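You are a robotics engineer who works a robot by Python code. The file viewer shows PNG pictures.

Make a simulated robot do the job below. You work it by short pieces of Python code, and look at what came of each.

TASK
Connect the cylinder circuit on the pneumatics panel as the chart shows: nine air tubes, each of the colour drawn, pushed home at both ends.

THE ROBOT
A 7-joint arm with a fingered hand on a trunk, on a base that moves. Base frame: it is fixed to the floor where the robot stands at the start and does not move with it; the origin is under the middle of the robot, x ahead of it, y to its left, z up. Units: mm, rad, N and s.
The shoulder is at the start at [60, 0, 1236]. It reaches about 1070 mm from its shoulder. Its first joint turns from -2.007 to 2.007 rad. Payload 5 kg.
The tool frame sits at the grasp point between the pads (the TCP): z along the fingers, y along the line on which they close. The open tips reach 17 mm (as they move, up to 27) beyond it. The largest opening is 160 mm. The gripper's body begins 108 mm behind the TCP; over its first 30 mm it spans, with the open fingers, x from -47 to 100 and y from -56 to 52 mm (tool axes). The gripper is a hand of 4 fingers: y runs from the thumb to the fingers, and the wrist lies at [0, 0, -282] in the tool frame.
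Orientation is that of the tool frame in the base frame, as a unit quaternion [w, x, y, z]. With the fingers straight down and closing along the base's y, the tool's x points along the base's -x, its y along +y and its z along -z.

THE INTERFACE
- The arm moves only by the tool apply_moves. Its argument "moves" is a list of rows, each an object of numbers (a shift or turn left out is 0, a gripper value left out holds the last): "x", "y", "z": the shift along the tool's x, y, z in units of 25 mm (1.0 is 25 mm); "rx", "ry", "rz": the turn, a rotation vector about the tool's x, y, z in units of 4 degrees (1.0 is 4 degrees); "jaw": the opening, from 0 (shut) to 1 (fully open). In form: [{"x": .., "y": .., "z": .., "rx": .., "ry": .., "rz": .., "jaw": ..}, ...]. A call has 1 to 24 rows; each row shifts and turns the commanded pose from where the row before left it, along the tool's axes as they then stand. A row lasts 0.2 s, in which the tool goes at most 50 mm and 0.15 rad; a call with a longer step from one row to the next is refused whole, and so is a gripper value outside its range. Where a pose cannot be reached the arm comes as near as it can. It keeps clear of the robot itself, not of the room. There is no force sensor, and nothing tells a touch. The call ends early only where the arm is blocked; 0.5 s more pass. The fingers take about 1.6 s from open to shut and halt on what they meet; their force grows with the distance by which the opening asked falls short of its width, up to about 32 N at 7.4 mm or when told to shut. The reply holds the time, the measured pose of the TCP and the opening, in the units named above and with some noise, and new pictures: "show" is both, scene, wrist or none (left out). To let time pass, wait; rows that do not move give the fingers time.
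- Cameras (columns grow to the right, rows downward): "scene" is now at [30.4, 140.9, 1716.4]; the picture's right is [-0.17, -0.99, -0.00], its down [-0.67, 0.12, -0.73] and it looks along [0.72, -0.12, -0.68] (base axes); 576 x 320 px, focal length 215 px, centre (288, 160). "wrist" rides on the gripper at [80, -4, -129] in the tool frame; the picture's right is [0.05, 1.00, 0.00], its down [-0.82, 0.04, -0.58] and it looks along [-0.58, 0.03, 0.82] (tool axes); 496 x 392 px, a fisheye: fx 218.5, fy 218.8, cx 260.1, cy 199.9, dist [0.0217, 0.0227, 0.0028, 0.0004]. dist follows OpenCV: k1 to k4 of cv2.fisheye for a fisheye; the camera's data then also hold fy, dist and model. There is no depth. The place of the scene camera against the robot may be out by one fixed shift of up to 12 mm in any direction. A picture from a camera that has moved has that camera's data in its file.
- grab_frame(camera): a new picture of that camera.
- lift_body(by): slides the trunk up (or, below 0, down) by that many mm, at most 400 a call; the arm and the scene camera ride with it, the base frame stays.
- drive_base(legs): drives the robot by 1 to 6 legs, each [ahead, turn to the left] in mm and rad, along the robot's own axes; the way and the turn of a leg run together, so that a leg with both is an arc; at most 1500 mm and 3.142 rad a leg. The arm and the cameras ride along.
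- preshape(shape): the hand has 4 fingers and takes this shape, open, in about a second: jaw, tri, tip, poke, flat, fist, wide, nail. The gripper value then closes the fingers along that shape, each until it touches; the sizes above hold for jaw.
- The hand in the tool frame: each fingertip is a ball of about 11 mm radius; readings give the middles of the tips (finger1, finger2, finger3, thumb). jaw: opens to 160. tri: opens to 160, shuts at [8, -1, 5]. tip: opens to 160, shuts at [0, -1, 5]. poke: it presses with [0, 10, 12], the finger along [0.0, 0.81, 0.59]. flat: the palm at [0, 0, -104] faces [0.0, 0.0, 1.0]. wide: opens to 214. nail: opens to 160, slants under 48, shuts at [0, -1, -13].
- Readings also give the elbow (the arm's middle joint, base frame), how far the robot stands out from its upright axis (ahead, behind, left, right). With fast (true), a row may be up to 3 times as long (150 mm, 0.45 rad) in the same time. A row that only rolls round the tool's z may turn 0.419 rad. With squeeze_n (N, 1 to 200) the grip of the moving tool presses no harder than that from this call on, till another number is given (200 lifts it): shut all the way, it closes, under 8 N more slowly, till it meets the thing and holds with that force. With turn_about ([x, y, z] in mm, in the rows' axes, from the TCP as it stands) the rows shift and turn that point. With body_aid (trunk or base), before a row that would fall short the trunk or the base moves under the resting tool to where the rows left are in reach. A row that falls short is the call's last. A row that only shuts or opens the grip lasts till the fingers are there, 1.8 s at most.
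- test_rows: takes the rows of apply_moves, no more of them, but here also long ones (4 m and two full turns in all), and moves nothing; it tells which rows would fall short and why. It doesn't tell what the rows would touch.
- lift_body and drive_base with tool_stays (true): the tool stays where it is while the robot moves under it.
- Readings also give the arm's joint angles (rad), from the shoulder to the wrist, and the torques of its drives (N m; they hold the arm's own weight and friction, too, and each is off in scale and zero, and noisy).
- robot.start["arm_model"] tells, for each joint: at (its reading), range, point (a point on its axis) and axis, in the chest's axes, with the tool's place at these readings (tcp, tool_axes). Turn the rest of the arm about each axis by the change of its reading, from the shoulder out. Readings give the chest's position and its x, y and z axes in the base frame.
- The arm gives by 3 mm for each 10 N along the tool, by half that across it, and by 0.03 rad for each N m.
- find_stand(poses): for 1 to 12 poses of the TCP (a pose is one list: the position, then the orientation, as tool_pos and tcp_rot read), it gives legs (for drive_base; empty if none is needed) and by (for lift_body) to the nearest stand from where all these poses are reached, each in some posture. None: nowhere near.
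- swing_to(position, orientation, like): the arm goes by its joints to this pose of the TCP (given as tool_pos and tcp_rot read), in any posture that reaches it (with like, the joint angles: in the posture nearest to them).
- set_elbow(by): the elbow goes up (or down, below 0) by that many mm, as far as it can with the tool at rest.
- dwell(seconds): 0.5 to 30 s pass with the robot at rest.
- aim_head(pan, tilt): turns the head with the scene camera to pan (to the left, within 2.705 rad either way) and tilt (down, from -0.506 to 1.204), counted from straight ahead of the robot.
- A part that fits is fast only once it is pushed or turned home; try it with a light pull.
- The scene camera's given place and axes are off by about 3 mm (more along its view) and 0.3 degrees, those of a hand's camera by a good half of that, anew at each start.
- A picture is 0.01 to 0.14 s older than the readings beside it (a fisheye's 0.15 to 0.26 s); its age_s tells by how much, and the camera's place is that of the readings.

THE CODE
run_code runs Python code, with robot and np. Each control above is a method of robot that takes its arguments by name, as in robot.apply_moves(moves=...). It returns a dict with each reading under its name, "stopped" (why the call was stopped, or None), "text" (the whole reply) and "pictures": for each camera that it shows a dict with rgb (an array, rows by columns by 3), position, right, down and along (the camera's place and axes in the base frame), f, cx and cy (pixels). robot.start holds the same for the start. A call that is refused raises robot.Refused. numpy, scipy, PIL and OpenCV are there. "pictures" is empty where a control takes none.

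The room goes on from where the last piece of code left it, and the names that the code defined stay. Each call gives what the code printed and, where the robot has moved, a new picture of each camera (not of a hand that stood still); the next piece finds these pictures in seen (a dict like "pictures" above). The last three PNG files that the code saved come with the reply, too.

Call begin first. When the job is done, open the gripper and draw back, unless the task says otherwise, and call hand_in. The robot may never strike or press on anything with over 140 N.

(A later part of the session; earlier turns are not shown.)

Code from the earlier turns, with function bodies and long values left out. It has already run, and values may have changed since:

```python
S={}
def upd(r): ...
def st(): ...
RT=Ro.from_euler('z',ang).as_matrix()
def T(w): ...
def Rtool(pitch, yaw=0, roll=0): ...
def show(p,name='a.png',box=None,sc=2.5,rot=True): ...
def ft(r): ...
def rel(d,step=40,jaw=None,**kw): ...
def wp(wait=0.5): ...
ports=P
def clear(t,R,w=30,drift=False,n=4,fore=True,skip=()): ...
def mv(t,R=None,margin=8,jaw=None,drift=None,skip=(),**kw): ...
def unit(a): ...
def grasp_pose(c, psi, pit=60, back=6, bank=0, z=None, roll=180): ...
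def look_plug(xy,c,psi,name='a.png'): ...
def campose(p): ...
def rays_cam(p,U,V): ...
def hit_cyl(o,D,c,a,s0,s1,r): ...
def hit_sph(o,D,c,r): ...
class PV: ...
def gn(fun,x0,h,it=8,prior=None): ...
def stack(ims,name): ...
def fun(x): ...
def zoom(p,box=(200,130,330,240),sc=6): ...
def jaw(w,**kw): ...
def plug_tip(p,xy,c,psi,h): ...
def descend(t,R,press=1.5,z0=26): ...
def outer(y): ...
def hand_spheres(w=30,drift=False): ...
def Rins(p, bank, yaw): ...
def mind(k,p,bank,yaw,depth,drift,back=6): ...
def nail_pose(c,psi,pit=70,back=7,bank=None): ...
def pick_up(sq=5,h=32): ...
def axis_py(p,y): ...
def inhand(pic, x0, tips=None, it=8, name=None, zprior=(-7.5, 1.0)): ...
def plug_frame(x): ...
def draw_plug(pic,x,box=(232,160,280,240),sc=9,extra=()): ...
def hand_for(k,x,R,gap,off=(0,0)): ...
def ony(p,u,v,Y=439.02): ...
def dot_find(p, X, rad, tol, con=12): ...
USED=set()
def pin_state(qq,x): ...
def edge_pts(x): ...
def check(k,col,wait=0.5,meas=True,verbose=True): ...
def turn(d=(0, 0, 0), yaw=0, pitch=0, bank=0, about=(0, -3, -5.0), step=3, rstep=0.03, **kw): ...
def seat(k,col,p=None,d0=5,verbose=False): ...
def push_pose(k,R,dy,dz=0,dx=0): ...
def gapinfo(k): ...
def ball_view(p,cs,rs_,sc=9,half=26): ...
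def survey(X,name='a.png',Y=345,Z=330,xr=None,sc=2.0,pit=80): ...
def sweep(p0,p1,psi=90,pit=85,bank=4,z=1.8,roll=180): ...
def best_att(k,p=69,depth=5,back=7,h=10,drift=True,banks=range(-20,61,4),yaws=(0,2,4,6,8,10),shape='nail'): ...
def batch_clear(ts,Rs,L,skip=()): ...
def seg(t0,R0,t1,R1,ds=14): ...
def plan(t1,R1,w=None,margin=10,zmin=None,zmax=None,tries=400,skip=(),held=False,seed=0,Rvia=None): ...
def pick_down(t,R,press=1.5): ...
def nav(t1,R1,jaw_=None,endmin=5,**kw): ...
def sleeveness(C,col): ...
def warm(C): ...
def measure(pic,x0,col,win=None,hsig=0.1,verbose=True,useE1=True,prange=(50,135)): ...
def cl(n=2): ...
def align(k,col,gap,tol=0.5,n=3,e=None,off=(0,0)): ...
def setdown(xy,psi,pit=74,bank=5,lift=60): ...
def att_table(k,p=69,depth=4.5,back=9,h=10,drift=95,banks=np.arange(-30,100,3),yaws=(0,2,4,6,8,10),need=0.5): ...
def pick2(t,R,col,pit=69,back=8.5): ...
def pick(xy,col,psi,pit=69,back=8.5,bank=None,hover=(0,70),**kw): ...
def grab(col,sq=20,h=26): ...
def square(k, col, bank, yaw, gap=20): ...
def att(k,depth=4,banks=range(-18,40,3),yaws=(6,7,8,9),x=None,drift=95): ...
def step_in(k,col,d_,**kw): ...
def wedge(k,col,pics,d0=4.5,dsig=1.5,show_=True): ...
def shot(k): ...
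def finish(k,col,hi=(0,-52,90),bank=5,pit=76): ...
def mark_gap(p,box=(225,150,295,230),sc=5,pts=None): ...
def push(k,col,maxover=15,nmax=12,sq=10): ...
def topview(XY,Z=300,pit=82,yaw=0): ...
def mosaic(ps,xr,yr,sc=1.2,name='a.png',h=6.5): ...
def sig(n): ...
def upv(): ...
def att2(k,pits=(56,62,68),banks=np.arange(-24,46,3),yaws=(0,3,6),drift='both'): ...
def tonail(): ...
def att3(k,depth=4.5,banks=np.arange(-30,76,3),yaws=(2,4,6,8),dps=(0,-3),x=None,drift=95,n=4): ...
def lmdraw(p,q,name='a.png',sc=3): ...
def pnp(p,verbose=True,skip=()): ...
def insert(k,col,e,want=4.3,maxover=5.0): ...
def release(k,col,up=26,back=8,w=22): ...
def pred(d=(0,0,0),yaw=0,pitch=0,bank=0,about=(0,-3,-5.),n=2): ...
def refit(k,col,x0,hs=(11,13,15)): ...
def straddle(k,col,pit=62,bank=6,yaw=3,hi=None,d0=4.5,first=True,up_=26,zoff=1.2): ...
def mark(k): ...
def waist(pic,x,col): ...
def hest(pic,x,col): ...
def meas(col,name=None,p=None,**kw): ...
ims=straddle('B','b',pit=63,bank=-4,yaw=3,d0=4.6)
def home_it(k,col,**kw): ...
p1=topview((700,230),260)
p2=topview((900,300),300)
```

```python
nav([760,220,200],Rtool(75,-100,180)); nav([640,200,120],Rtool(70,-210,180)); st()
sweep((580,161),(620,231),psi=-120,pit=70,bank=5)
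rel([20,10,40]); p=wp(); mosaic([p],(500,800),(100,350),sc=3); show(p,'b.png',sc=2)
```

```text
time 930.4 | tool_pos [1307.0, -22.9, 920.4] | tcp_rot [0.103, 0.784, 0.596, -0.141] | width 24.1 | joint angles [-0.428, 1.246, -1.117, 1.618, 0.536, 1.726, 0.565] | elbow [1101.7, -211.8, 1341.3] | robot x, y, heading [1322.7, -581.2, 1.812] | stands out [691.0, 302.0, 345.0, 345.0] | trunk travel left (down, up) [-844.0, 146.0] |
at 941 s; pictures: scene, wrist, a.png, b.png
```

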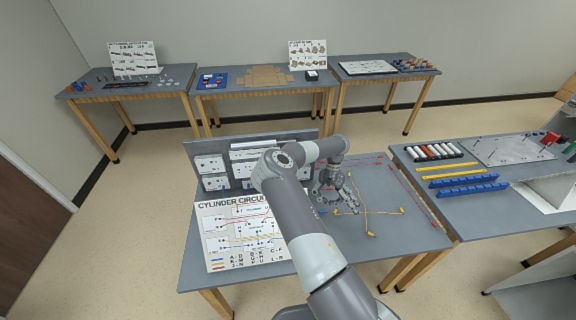

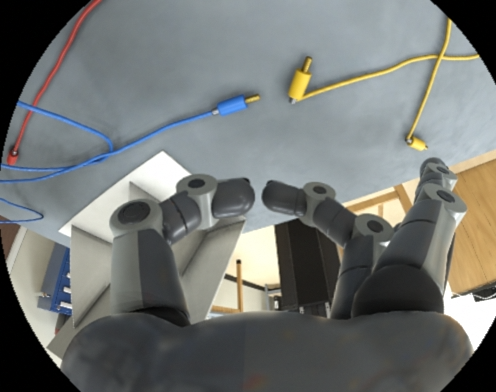

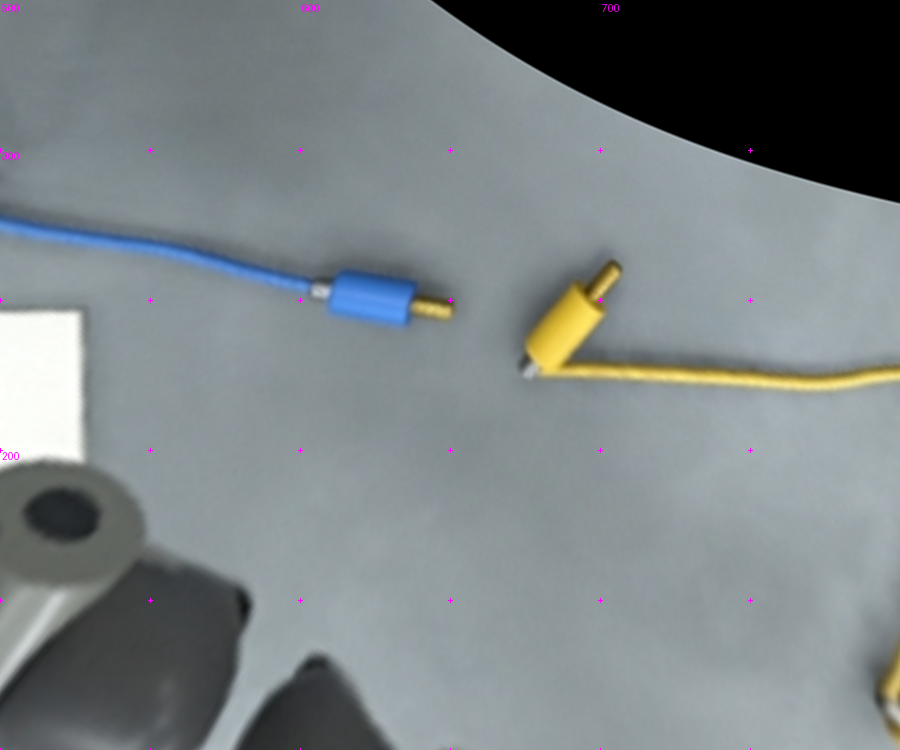

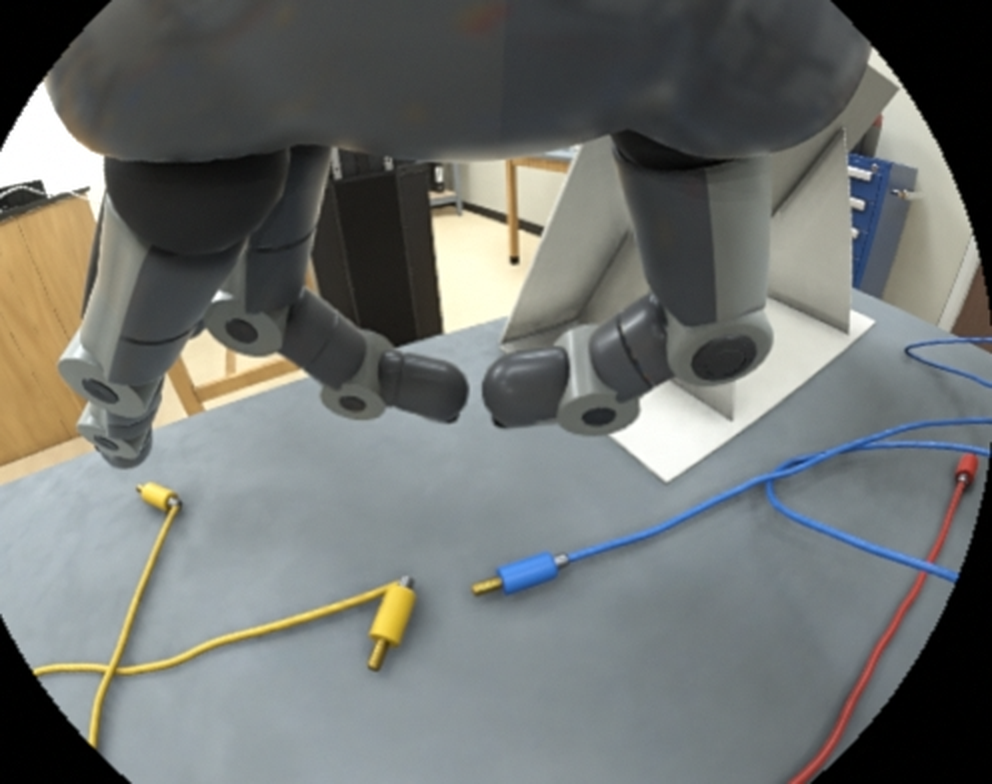

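```python
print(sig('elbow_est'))
for pit in (64,67,70,73):
    for psi in (-9,-15,-20):
        t,R=nail_pose((624,251),psi,pit,9); print(pit,psi,clear(t,R,24,False,n=2,skip=('table','cbase')),np.round(t+RT.T@R@[0,0,-282.]))
```

```text
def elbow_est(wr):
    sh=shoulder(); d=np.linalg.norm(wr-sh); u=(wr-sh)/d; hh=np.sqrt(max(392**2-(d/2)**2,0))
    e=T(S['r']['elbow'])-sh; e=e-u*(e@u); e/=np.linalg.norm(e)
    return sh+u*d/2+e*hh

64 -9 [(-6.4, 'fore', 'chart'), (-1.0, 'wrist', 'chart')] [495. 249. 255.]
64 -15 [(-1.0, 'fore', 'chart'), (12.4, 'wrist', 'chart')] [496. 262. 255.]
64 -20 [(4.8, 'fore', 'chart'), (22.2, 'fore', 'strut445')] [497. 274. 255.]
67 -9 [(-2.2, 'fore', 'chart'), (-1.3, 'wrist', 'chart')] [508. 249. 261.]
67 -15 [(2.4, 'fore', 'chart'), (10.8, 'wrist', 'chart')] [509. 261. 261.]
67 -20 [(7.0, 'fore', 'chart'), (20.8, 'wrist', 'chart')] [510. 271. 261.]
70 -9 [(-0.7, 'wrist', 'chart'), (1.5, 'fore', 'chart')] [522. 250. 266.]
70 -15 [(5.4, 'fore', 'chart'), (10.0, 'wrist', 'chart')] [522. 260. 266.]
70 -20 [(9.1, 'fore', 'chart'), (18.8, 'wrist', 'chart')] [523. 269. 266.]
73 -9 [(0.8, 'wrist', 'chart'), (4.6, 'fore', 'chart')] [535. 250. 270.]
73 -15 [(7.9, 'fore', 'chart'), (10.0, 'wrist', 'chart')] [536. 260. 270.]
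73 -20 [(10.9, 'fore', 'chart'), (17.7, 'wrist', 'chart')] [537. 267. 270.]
at 941 s; pictures: none, as the robot has not moved
```

```python
def pick(xy,col,psi,pit=69,back=8.5,bank=None,hover=(0,70),dpsi=0,**kw):
    t,R=nail_pose(xy,psi+dpsi,pit,back,bank)
    nav(t+unit(psi)*hover[0]+[0,0,hover[1]],R,jaw_=24,**kw)
    f=look_plug(xy,col,psi); S['f']=f
    t,R=nail_pose(f['c']-1.5*unit(f['ang'])[:2],f['ang']+dpsi,pit,back,bank); print('clear',clear(t,R,24,False,n=2,skip=('table','cbase'))); pick2(t,R,col,pit,back)
nav([680,270,150],Rtool(72,-140,180),jaw_=24); t,R=nail_pose((624,251),-18,70,9); nav(t+[0,0,70],R)
print(T(S['r']['elbow']),clear(t,R,24,False,n=2,skip=('table','cbase')))
upd(robot.set_elbow(by=40)); print(T(S['r']['elbow']),clear(t,R,24,False,n=2,skip=('table','cbase'))); st()
f=look_plug((624,251),'b',-9)
```

```text
[325.819  19.528 578.4  ] [(5.9, 'fore', 'chart'), (15.3, 'wrist', 'chart')]
[375.056  25.244 615.3  ] [(10.3, 'fore', 'chart'), (15.3, 'wrist', 'chart')]
time 947.3 | tool_pos [1272.8, 26.7, 873.6] | tcp_rot [0.173, 0.039, 0.984, 0.031] | width 22.6 | joint angles [-0.503, 1.0, -0.668, 1.752, 0.173, 0.703, -0.079] | elbow [1092.2, -255.9, 1415.3] | robot x, y, heading [1322.7, -581.2, 1.812] | stands out [747.0, 302.0, 345.0, 345.0] | trunk travel left (down, up) [-840.0, 150.0] | 
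plug [628.4 248.9] -10.4 29.0 14.6
at 948 s; pictures: scene, wrist, a.png
```

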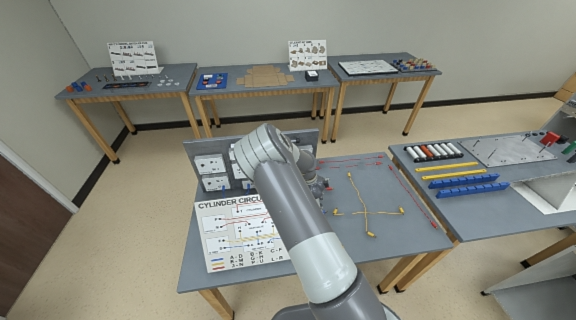

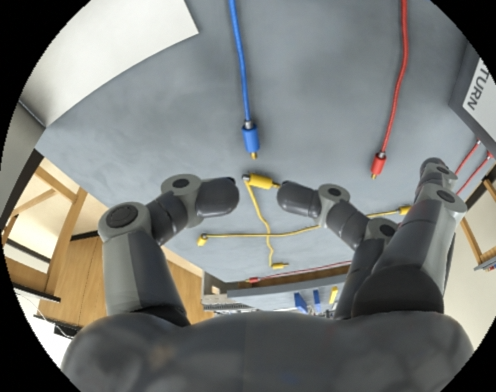

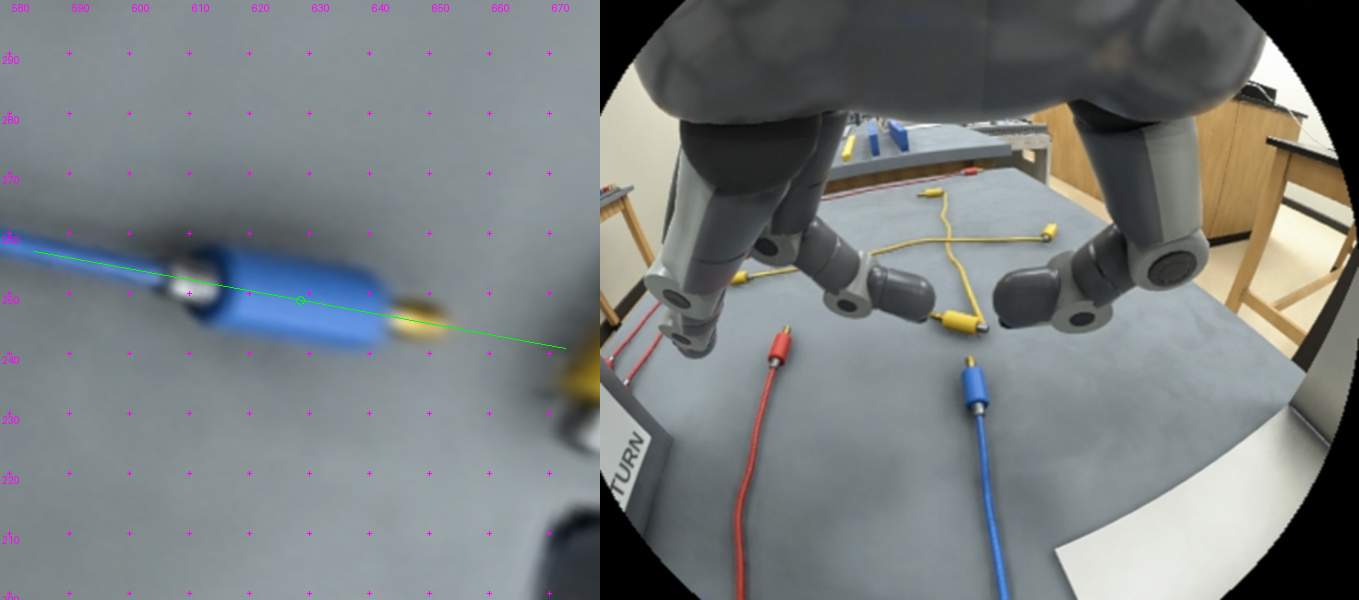

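```python
t,R=nail_pose(f['c']-1.5*unit(f['ang'])[:2],-17.5,69,9.5); print(clear(t,R,24,False,n=2,skip=('table','cbase')))
pick2(t,R,'b',69,9.5); i0=S['im']
im=grab('b',sq=24); i1=meas('b'); stack([i0,i1],'b.png')
```

```text
[(8.2, 'fore', 'chart'), (13.2, 'wrist', 'chart')]
go err [-0.305  2.667 -1.541] 0.004
down [-1.3 -0.5  0.3] [ 0.7 -0.2  0.4] [-3.35, -26.78, -8.21, -5.72, 0.05, -0.48, -0.05]
plug in hand [11.6 -4.   9.  69.   7.7] res [ 0.1 -0.1 -1.6  1.1] w 5.3 20.2
plug in hand [ 9.9 -4.   9.  68.5  7.8] res [ 0.1 -0.1 -1.3  1. ] w 5.5 20.8
(955.9, 7.2, [[30, 117, -9], [0, 11, -12], [-30, 114, -6], [0, -18, -14]])
(958.2, 5.7, [[30, 110, -4], [0, 12, -12], [-30, 110, -4], [0, -18, -14]])
(960.0, 4.3, [[30, 96, 4], [0, 12, -12], [-30, 95, 5], [0, -18, -14]])
plug in hand [10.4 -3.7 10.  70.3  0.7] res [-0.1  0.6 -1.5  0.8] w 11.9 20.1
waist 8.5 h 8.5 width 4.3
plug in hand [ 8.6 -3.7  8.5 69.3  0.2] res [-0.1  0.7 -1.4  0.7] w 11.9 20.0
at 960 s; pictures: scene, wrist, b.png
```

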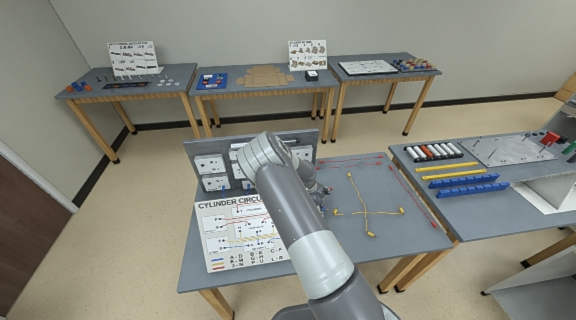

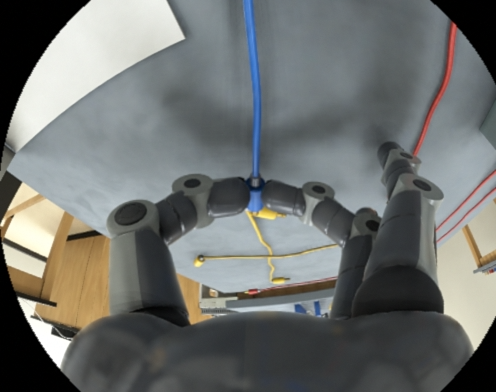

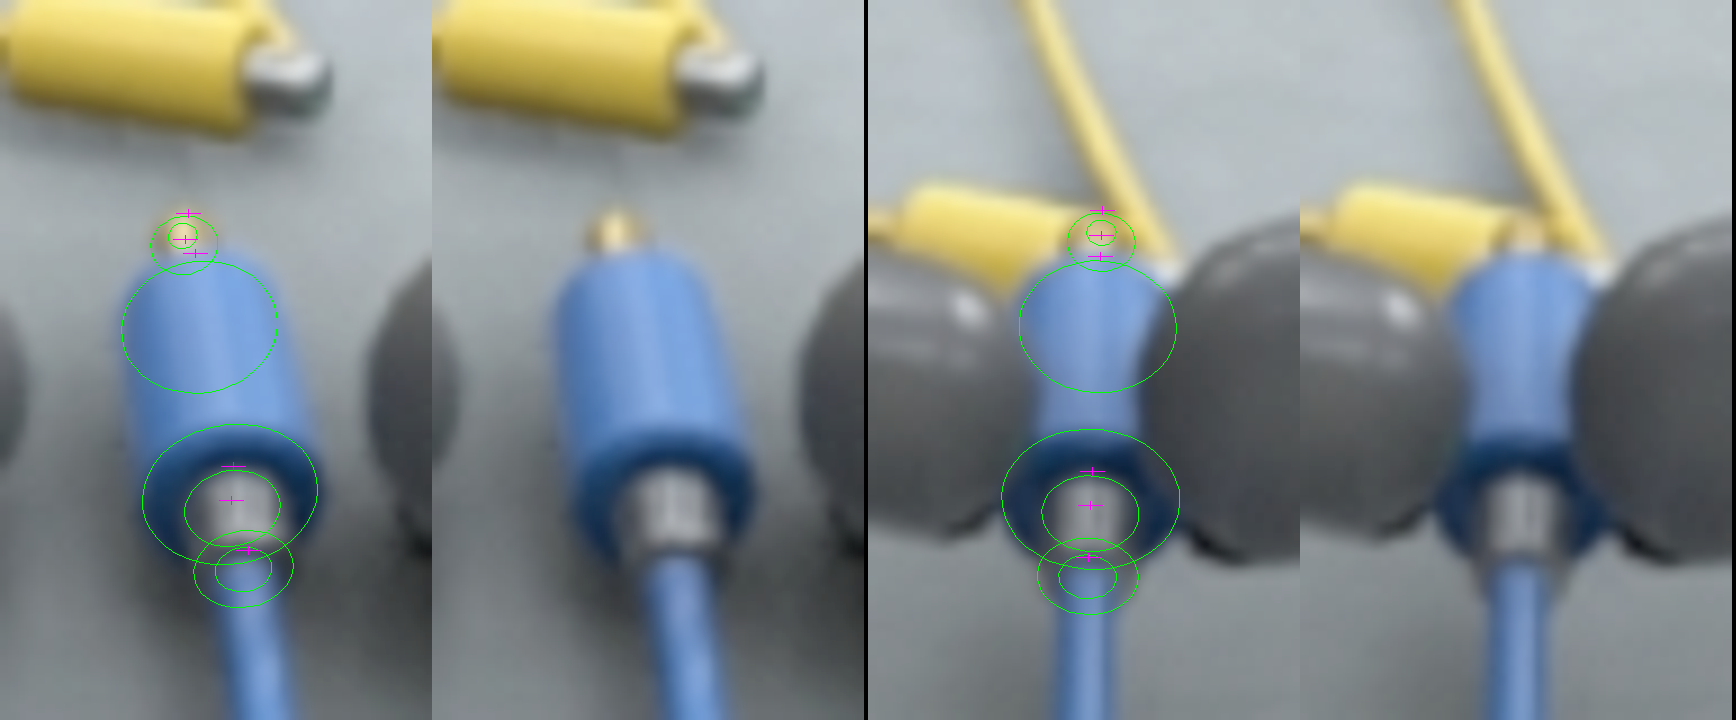

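```python
S['x']=np.array([9.7,-3.6,9.5,70,0.3]); S['h']=9.5
att3('K',yaws=(4,6,8),dps=(0,))
mv([615,275,90],step=12,skip=('table','cbase'))
nav([520,320,140],Rtool(70,-50,180),step=15,rstep=0.08,held=True)
nav([400,345,160],Rins(70,15,0),step=15,rstep=0.08,held=True)
i0=meas('b'); show(S['pic'],'a.png',sc=2); stack([i0],'b.png'); st()
```

```text
K dp 0 yaw 4 [(69, 1.5), (72, 0.0), (66, -0.1), (75, -1.1)] [(1.5, 'f3', 'cyl'), (1.5, 'f3', 'main')]
K dp 0 yaw 6 [(69, 2.8), (72, 2.1), (66, 1.4), (75, 1.1)] [(2.8, 'f3', 'main'), (3.4, 'f3', 'cyl')]
K dp 0 yaw 8 [(72, 4.7), (69, 4.7), (66, 3.4), (-24, 3.3)] [(1.4, 'fore', 'chart'), (4.7, 'f3', 'cyl')]
Traceback (most recent call last):
  File "code152", line 5, in <module>
    nav([400,345,160],Rins(70,15,0),step=15,rstep=0.08,held=True)
    ~~~^^^^^^^^^^^^^^^^^^^^^^^^^^^^^^^^^^^^^^^^^^^^^^^^^^^^^^^^^^
  File "code73", line 7, in nav
    if c[0]<endmin: raise RuntimeError(f'end pose not clear {c}')
                    ^^^^^^^^^^^^^^^^^^^^^^^^^^^^^^^^^^^^^^^^^^^^^
RuntimeError: end pose not clear (-2.2, 'cam', 'chart')
at 965 s; pictures: scene, wrist
```

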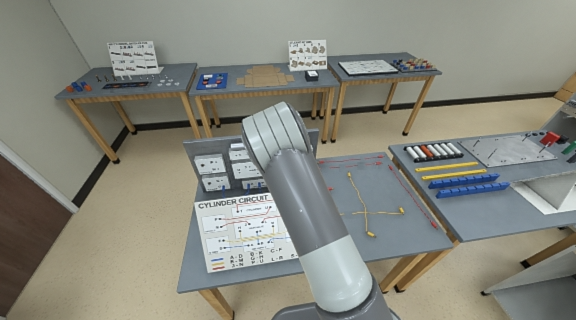

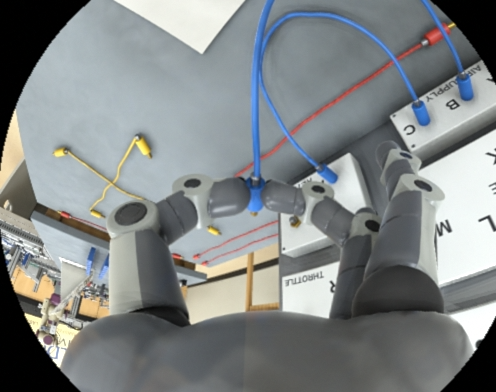

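```python
nav([450,370,165],Rins(70,20,0),step=15,rstep=0.08,held=True)
i0=meas('b'); print(T(S['r']['elbow']))
nav([420,375,160],Rins(70,55,4),step=15,rstep=0.08,held=True); print(T(S['r']['elbow'])); st()
x=S['x']; R=Rins(x[3],69,6); print(clear(hand_for('K',x,R,28),R,5,True),clear(hand_for('K',x,R,-4),R,5,True))
i1=meas('b'); show(S['pic'],'a.png',sc=2); stack([i0,i1],'b.png')
```

```text
via [[525.0, 350.0, 139.0]]
waist 7.3 h 10.4 width 3.3
plug in hand [ 9.  -3.7 10.4 70.4  0.8] res [ 0.4 -2.2 -0.6  0.8] w 4.3 21.2
[616.369  -9.022 686.9  ]
[784.919 -17.414 518.2  ]
time 971.7 | tool_pos [1049.9, 94.2, 959.9] | tcp_rot [0.257, 0.66, -0.571, -0.414] | width 3.1 | joint angles [0.864, 1.272, 0.948, 1.627, 0.119, 0.586, -2.304] | elbow [1499.9, -196.0, 1318.2] | robot x, y, heading [1322.7, -581.2, 1.812] | stands out [759.0, 302.0, 345.0, 353.0] | trunk travel left (down, up) [-840.0, 150.0] | 
[(28.1, 'th', 'ferC'), (30.1, 'f3', 'main'), (30.3, 'f3', 'cyl'), (31.9, 'th', 'plugC')] [(2.8, 'f3', 'main'), (3.2, 'f3', 'cyl'), (11.2, 'th', 'plugC'), (11.5, 'th', 'ferC')]
waist 6.9 h 10.9 width 3.1
plug in hand [ 8.2 -3.4 10.9 71.5 -0.6] res [ 0.3 -1.7  0.   0.1] w 5.2 18.8
at 972 s; pictures: scene, wrist, a.png, b.png
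```

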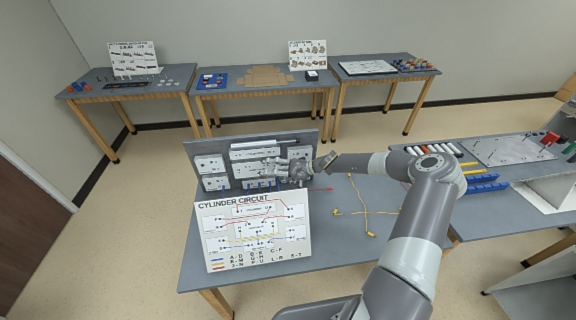

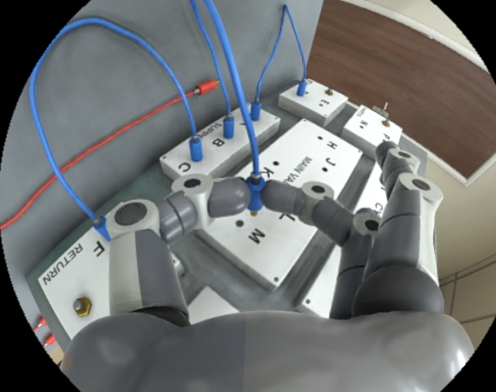

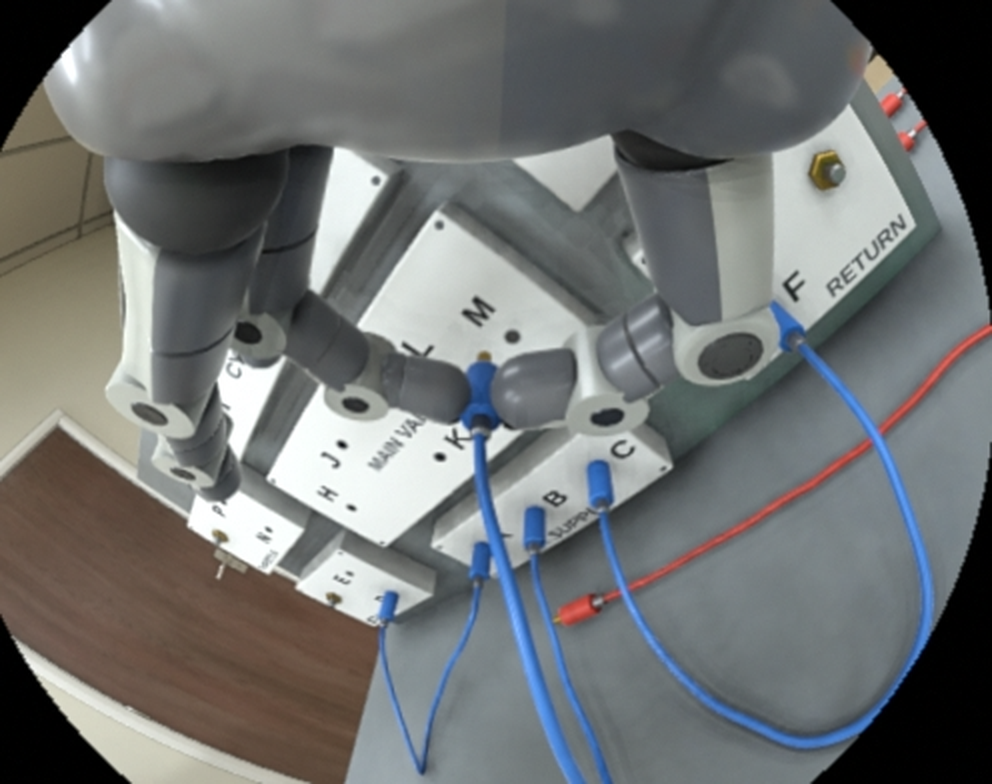

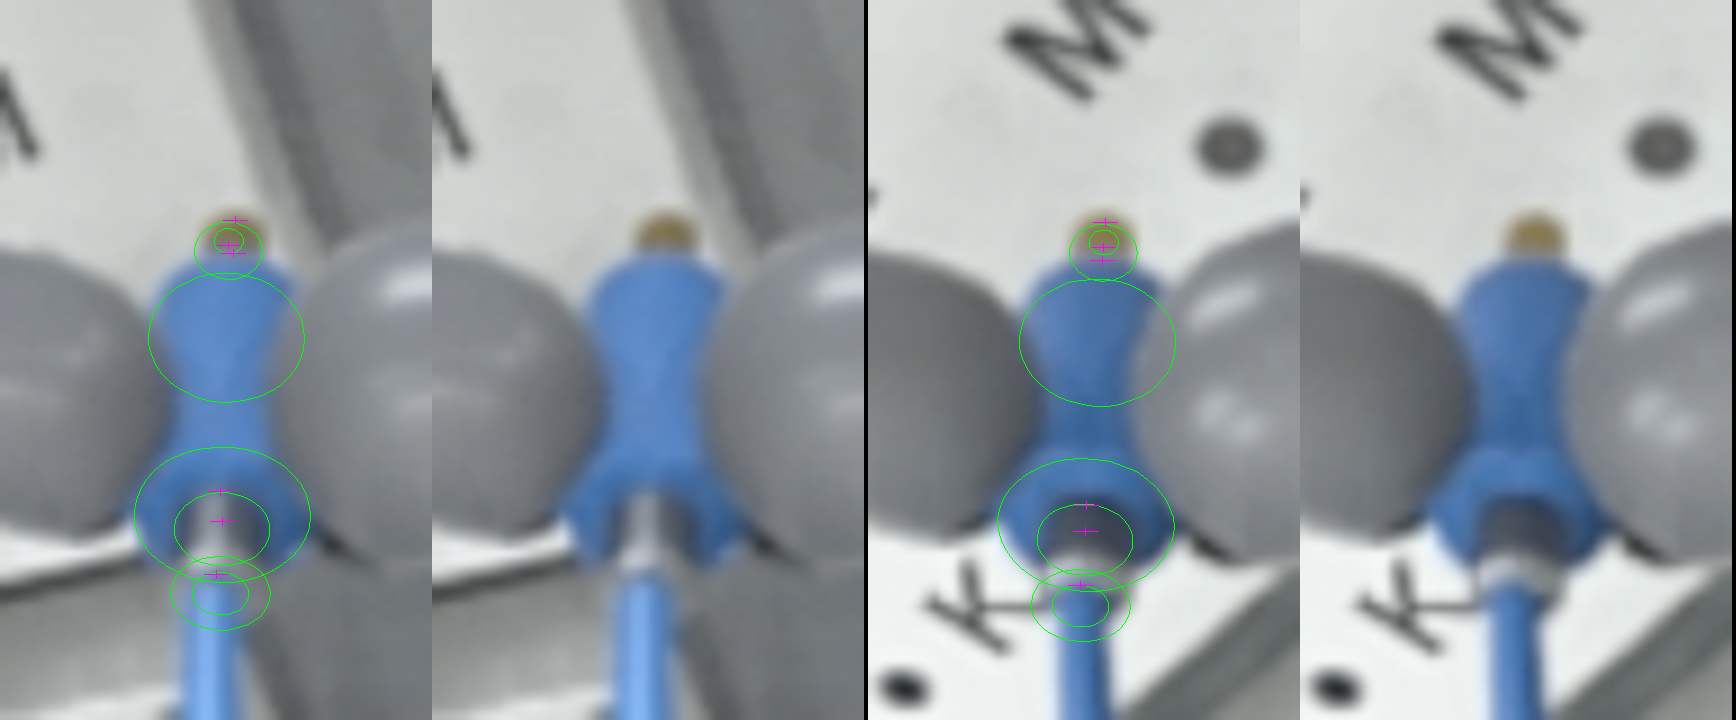

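```python
def fit_in(k,col,x0):
    u=upv(); out=[]
    for h in (x0[2]-1.5,x0[2]+1.5):
        x,im=measure(S['pic'],[x0[0]+1.1*(h-x0[2]),x0[1],h,x0[3],0],col,verbose=False,useE1=False); tip,ax=pin_state(S['qq'],x); e=tip-ports[k]; at=e-ax*e[1]/ax[1]
        out.append(np.r_[at@u,e[1],np.degrees(np.arcsin(ax@u)),x])
    a,b=out; s=np.clip(a[0]/(a[0]-b[0]),-0.3,1.7) if a[0]-b[0]>0.6 else 0.5; o=a+(b-a)*s
    return o[1],o[2],o[3:]
def insert(k,col,e,want=4.2,maxover=5.5,nmax=7):
    u=upv(); ims=[]; log=[]
    def stp(d_,**kw):
        turn(d_,step=1.5,**kw); p=wp(); S['pic']=p; S['qq']=pnp(p,False,skip=(k,)); tip,ax=pin_state(S['qq'],S['x']); e=tip-ports[k]
        ims.append(draw_plug(p,S['x'])[120:680,80:370]); return e
    if e is not None:
        e=stp(np.array([0,-5,0])+u*0.5-e); log.append(str(np.round(e,1)))
        e=stp(np.array([0,-1.5,0])+u*0.2-e); log.append(str(np.round(e,1)))
        lat=-e*[1,0,1]*0.8; S['ycmd']=e[1]; S['j0']=np.array(S['r']['joint torques']); S['over']=0; S['xm']=S['x'].copy(); S['d']=e[1]
    else: lat=np.zeros(3)
    for i in range(nmax):
        adv=min(2.4,maxover+0.6-S['over']); c=cl(1)[0]; yw=0
        if c[0]<1.0 and c[1]!='f3': break
        if c[1]=='f3' and c[0]<min(adv,want+0.8-S['d'])+0.3: yw=0.8
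        e=stp(lat+[0,adv,0],yaw=yw*u[2],pitch=-yw*u[0]); S['ycmd']+=adv; S['over']=S['ycmd']-e[1]; dj=np.array(S['r']['joint torques'])-S['j0']
        d,tl,xm=fit_in(k,col,S['xm']); lat=np.zeros(3); S['d']=d
        if d>0.5 or e[1]>2: S['xm']=xm; lat=u*np.clip((tl-1)*0.25,-1.2,1.2)*(abs(tl-1)>2.5)
        log.append(f"{np.round(e,1)} ov{S['over']:.1f} j6 {dj[5]:.1f} w{S['r']['width']} | d {d:.1f} tilt {tl:.1f} x{np.round(xm,1)} {cl(1)[0]} yw{yw}")
        if (d>=want and e[1]>2) or S['over']>maxover or S['xm'][0]<S['x'][0]-6: break
    print('\n'.join(log)); return ims
e,ax=square('K','b',69,6,gap=26); print(cl(3)); h0=S['h']; hest(S['pic'],S['x'],'b')
e,ax=align('K','b',15); i0=S['im']; stack([i0],'b.png'); _=pnp(S['pic'])
```

```text
tip-port [  1.16 -23.99  -0.33] axis yaw,up [2.1 6.4] (3.1, [[30, 94, 5], [0, 12, -12], [-30, 94, 5], [0, -18, -13]]) [-3.83, -26.54, 15.58, -0.22, 1.44, 0.82, -0.09]
[(24.0, 'th', 'ferC'), (27.0, 'f3', 'cyl'), (27.0, 'f3', 'main')]
waist 6.0 h 12.1 width 3.1
  tip-port [  1.21 -24.1   -0.36] axis yaw,up [2.1 6.3] (3.1, [[30, 94, 5], [0, 12, -12], [-30, 94, 5], [0, -18, -13]]) [-4.45, -26.37, 15.31, -0.6, 1.42, 0.87, 0.04]
  tip-port [ -0.44 -15.19   0.08] axis yaw,up [2.1 6.3] (3.1, [[30, 94, 5], [0, 12, -12], [-30, 94, 5], [0, -18, -13]]) [-4.07, -26.7, 14.2, -0.47, 1.37, 0.79, -0.06]
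x [ 8.2 -3.8 10.9 71.6 -0.1] [(18.6, 'f3', 'cyl'), (18.9, 'th', 'ferC')]
pnp [ 3.1  0.1 -2. ] {'E': 0.1, 'H': 0.1, 'K': 0.2, 'L': 0.1, 'N': 0.0, 'start11': 0.3, 'air00': 0.2, 'air01': 0.2, 'air10': 0.3, 'main01': 0.3, 'cyl00': 0.3}
at 977 s; pictures: scene, wrist, b.png
```

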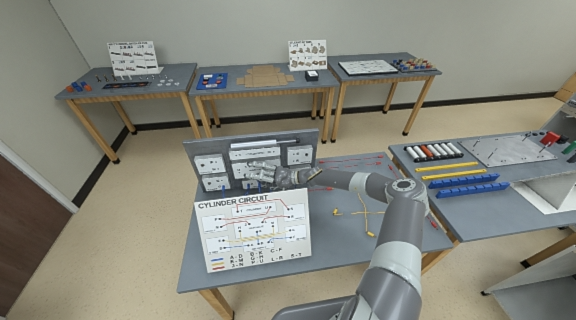

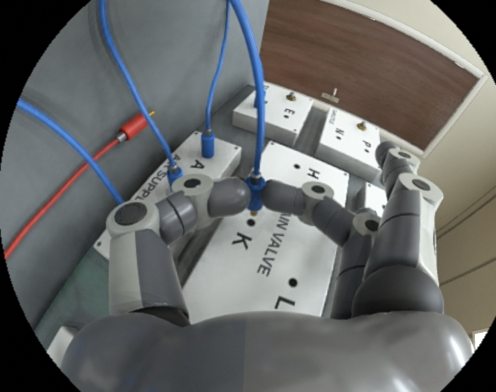

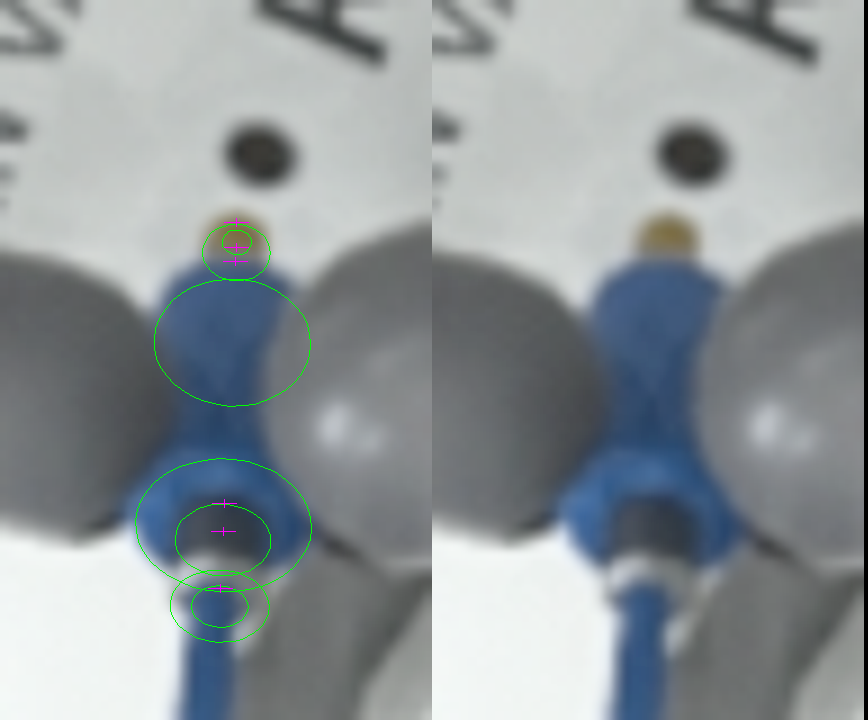

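```python
ims=insert('K','b',e); stack(ims,'b.png')
```

```text
[ 0.4 -4.9  0.1]
[ 0.1 -1.6 -0.1]
[ 0.4 -0.1 -0.2] ov0.9 j6 -0.2 w3.1 | d 3.3 tilt 4.1 x[10.9 -3.6 13.5 75.4 -0.1] (5.8, 'f3', 'cyl') yw0
[0.4 2.1 0.1] ov1.1 j6 -0.6 w3.1 | d 5.2 tilt 3.9 x[10.6 -3.6 13.3 75.1  0.1] (4.1, 'f3', 'cyl') yw0
at 983 s; pictures: scene, wrist, b.png
```

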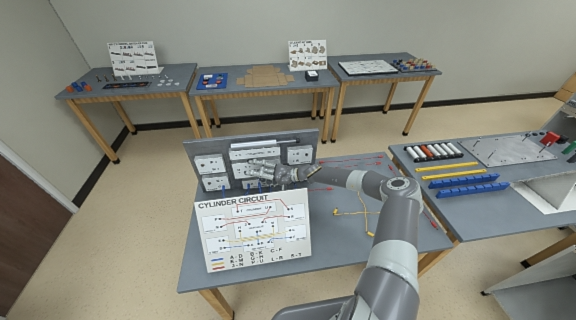

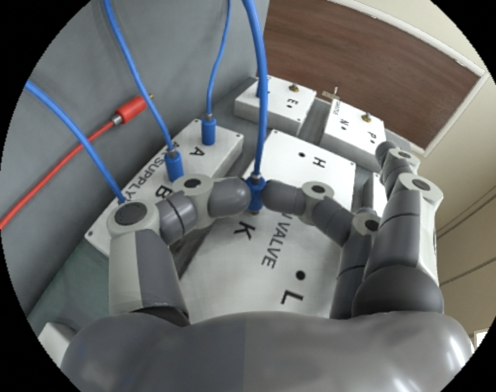

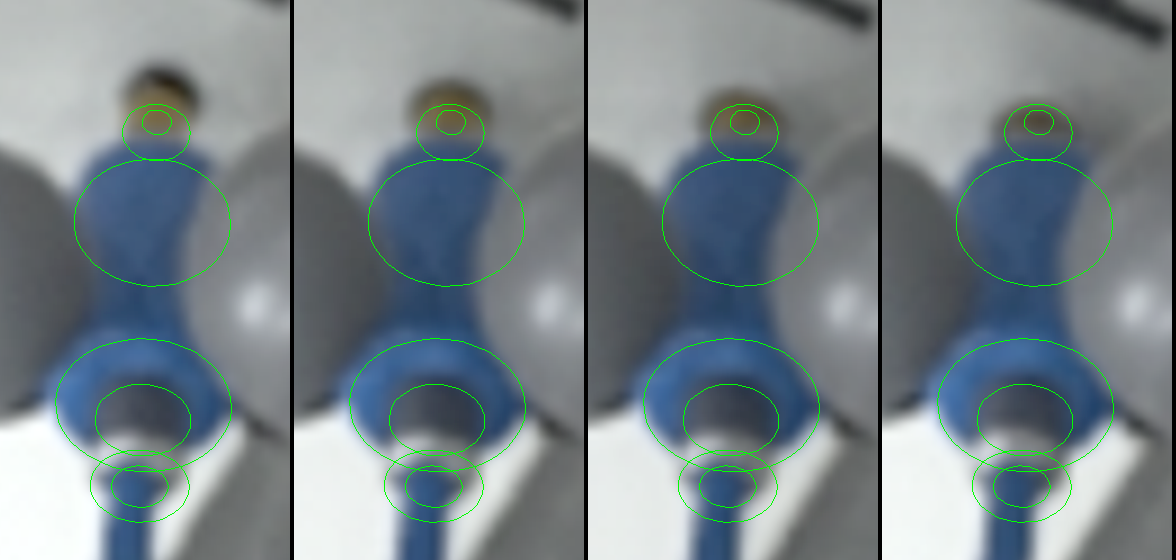

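```python
ims=insert('K','b',None,want=6.8,nmax=2); stack(ims,'b.png')
```

```text
[0.3 3.2 0.2] ov2.4 j6 -1.4 w3.2 | d 5.7 tilt 3.3 x[10.2 -3.5 12.9 74.6  0.2] (3.2, 'f3', 'cyl') yw0
[0.2 5.4 0.4] ov2.6 j6 -1.2 w3.2 | d 7.3 tilt 2.6 x[ 9.8 -3.2 12.4 73.9 -0.3] (1.6, 'f3', 'cyl') yw0
at 985 s; pictures: scene, wrist, b.png
```

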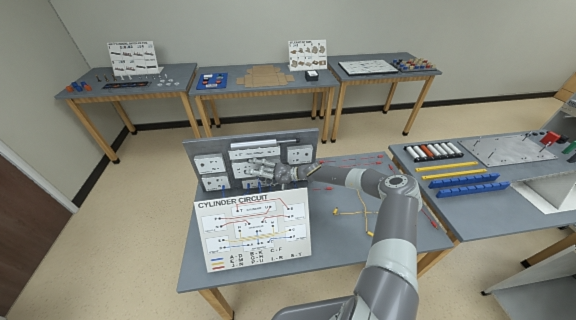

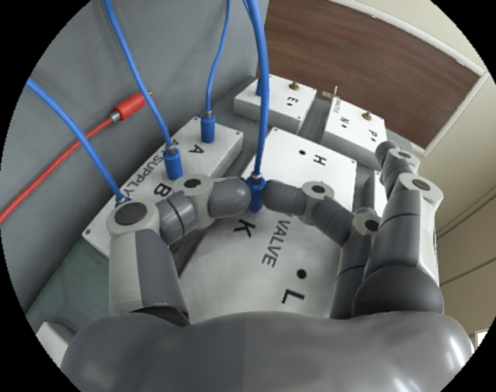

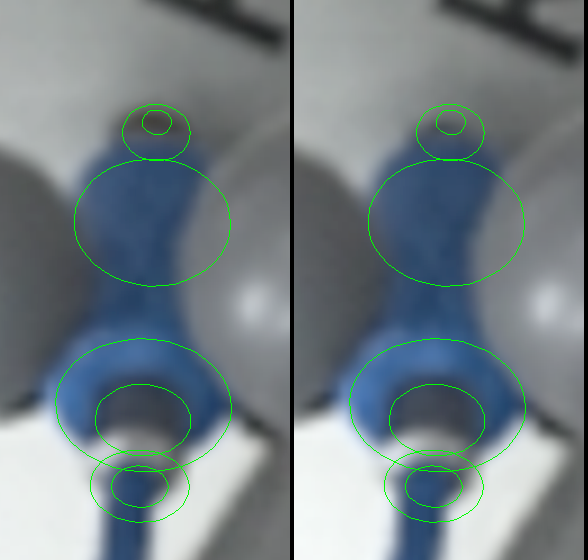

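```python
S['over']=3.2
ims=release('K','b',w=16); stack(ims,'b.png'); show(S['pic'],'a.png',sc=2); print(ft(S['r'])); att2('K',pits=(62,))
```

```text
wedge K d,dx,dz [ 7.9 -1.  -3.2] misfit 0.03
(990.0, 15.7, [[30, 125, -15], [0, 19, -11], [-30, 125, -16], [0, -22, -14]])
K pit 62 yaw 0 [(-24, -5.9), (-21, -6.3), (-18, -6.3), (-15, -6.3), (-12, -6.3)]
K pit 62 yaw 3 [(-24, -0.9), (-21, -1.2), (-18, -1.2), (-15, -1.2), (-12, -1.2)]
K pit 62 yaw 6 [(-24, 4.1), (-21, 3.9), (-18, 3.9), (-15, 3.9), (-12, 3.9)]
at 990 s; pictures: scene, wrist, b.png, a.png
```

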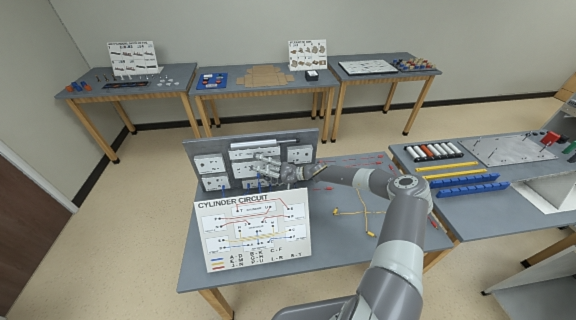

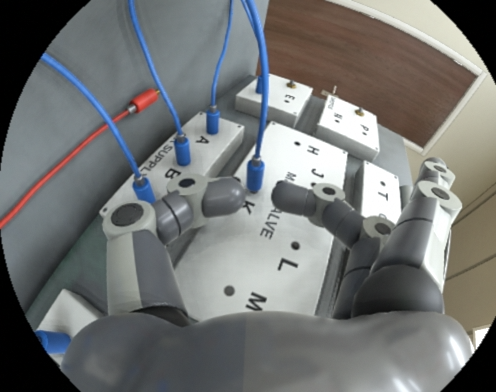

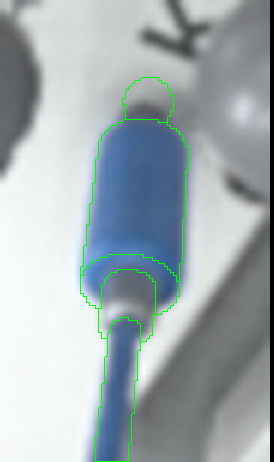

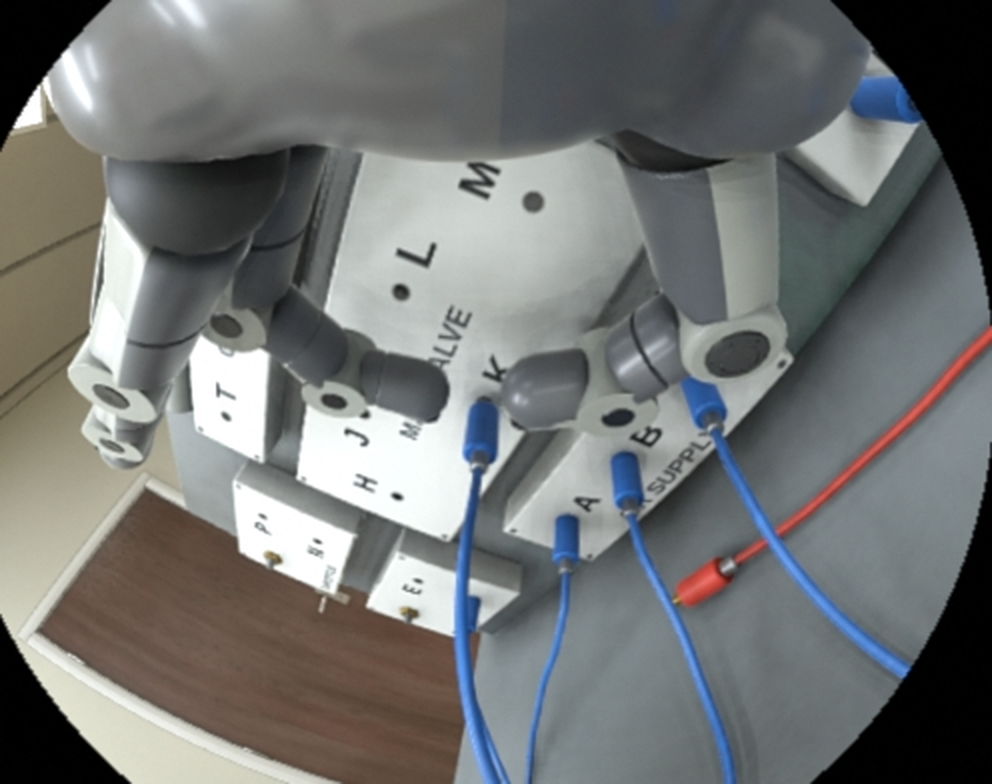

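```python
ims=straddle('K','b',pit=63,bank=5,yaw=5.5,d0=7.8); stack(ims,'b.png'); show(S['pic'],'a.png',sc=2)
```

```text
wedge K d,dx,dz [ 7.6  1.2 -4.5] misfit 0.02
wedge K d,dx,dz [ 7.6  1.1 -4. ] misfit 0.02
wedge K d,dx,dz [ 7.6  1.1 -4.2] misfit 0.01
gap [  1.5 -41.7  -4. ] want [  1.4 -42.4  -4. ] [(23.4, 'f3', 'main'), (26.1, 'thtip', 'main')]
at 1002 s; pictures: scene, wrist, b.png, a.png
```

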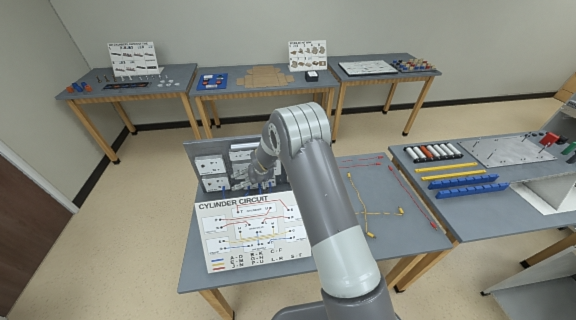

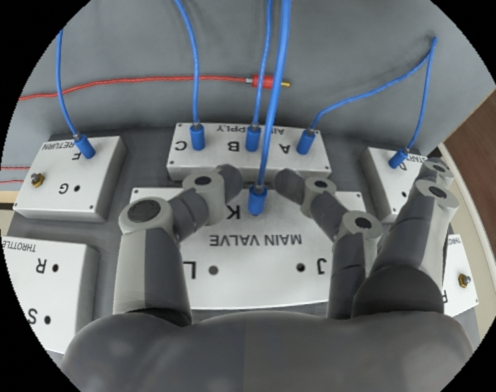

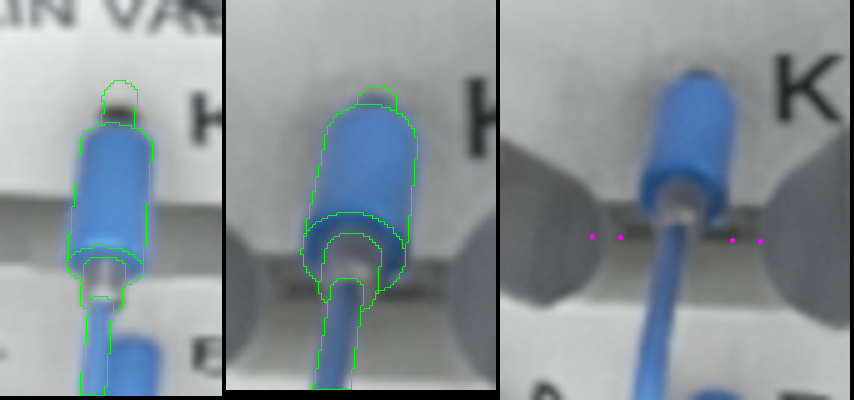

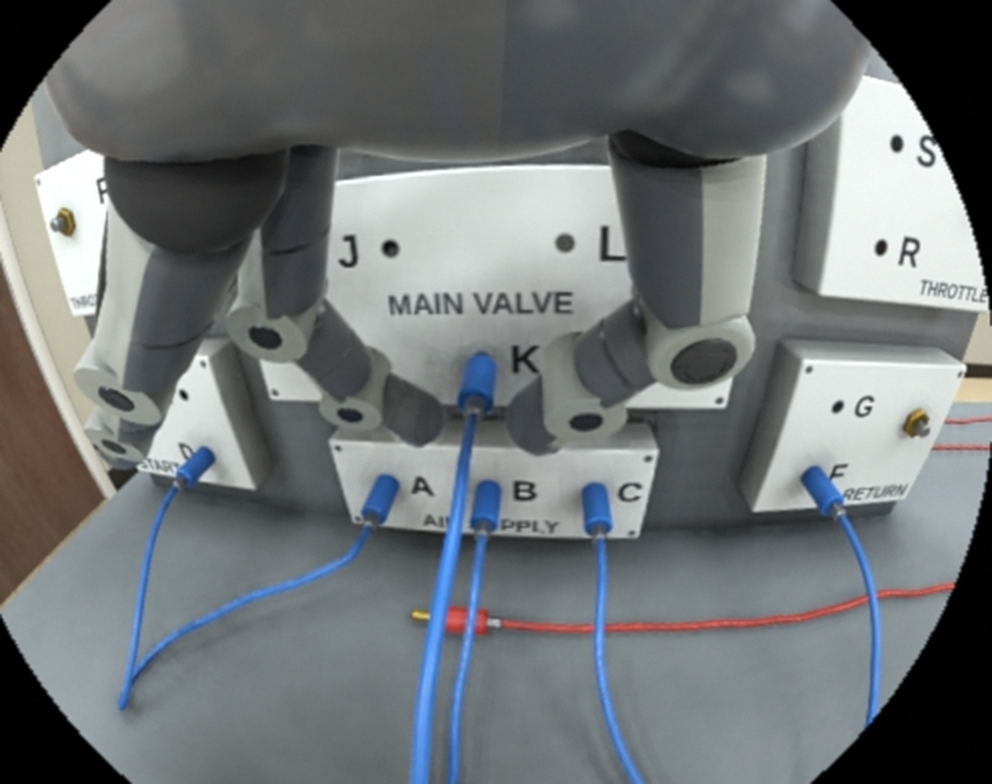

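```python
home_it('K','b',bank=3)
```

```text
clamp w 3.4 [  1.3 -41.9  -3.9]
(0.5,-41.1,-2.1) ov2 w2.5 j-1.3 | (0.1,-40.1,-1.5) ov4 w2.5 j-2.4 | (-0.1,-39.0,-1.1) ov6 w2.5 j-3.7 | (0.2,-38.5,-0.4) ov9 w2.6 j-4.7 | (-0.2,-37.5,-0.8) ov11 w2.4 j-5.3 | (-0.5,-33.9,-0.1) ov10 w2.5 j-4.9 (4.0, 'f3', 'main')
home
wedge K d,dx,dz [13.7  0.8  0.6] misfit 0.04
seat K depth 13.7 [13.6 14.3 13.1] view 55
['A', 'B', 'C', 'D', 'F', 'K']
at 1019 s; pictures: scene, wrist, b.png
```

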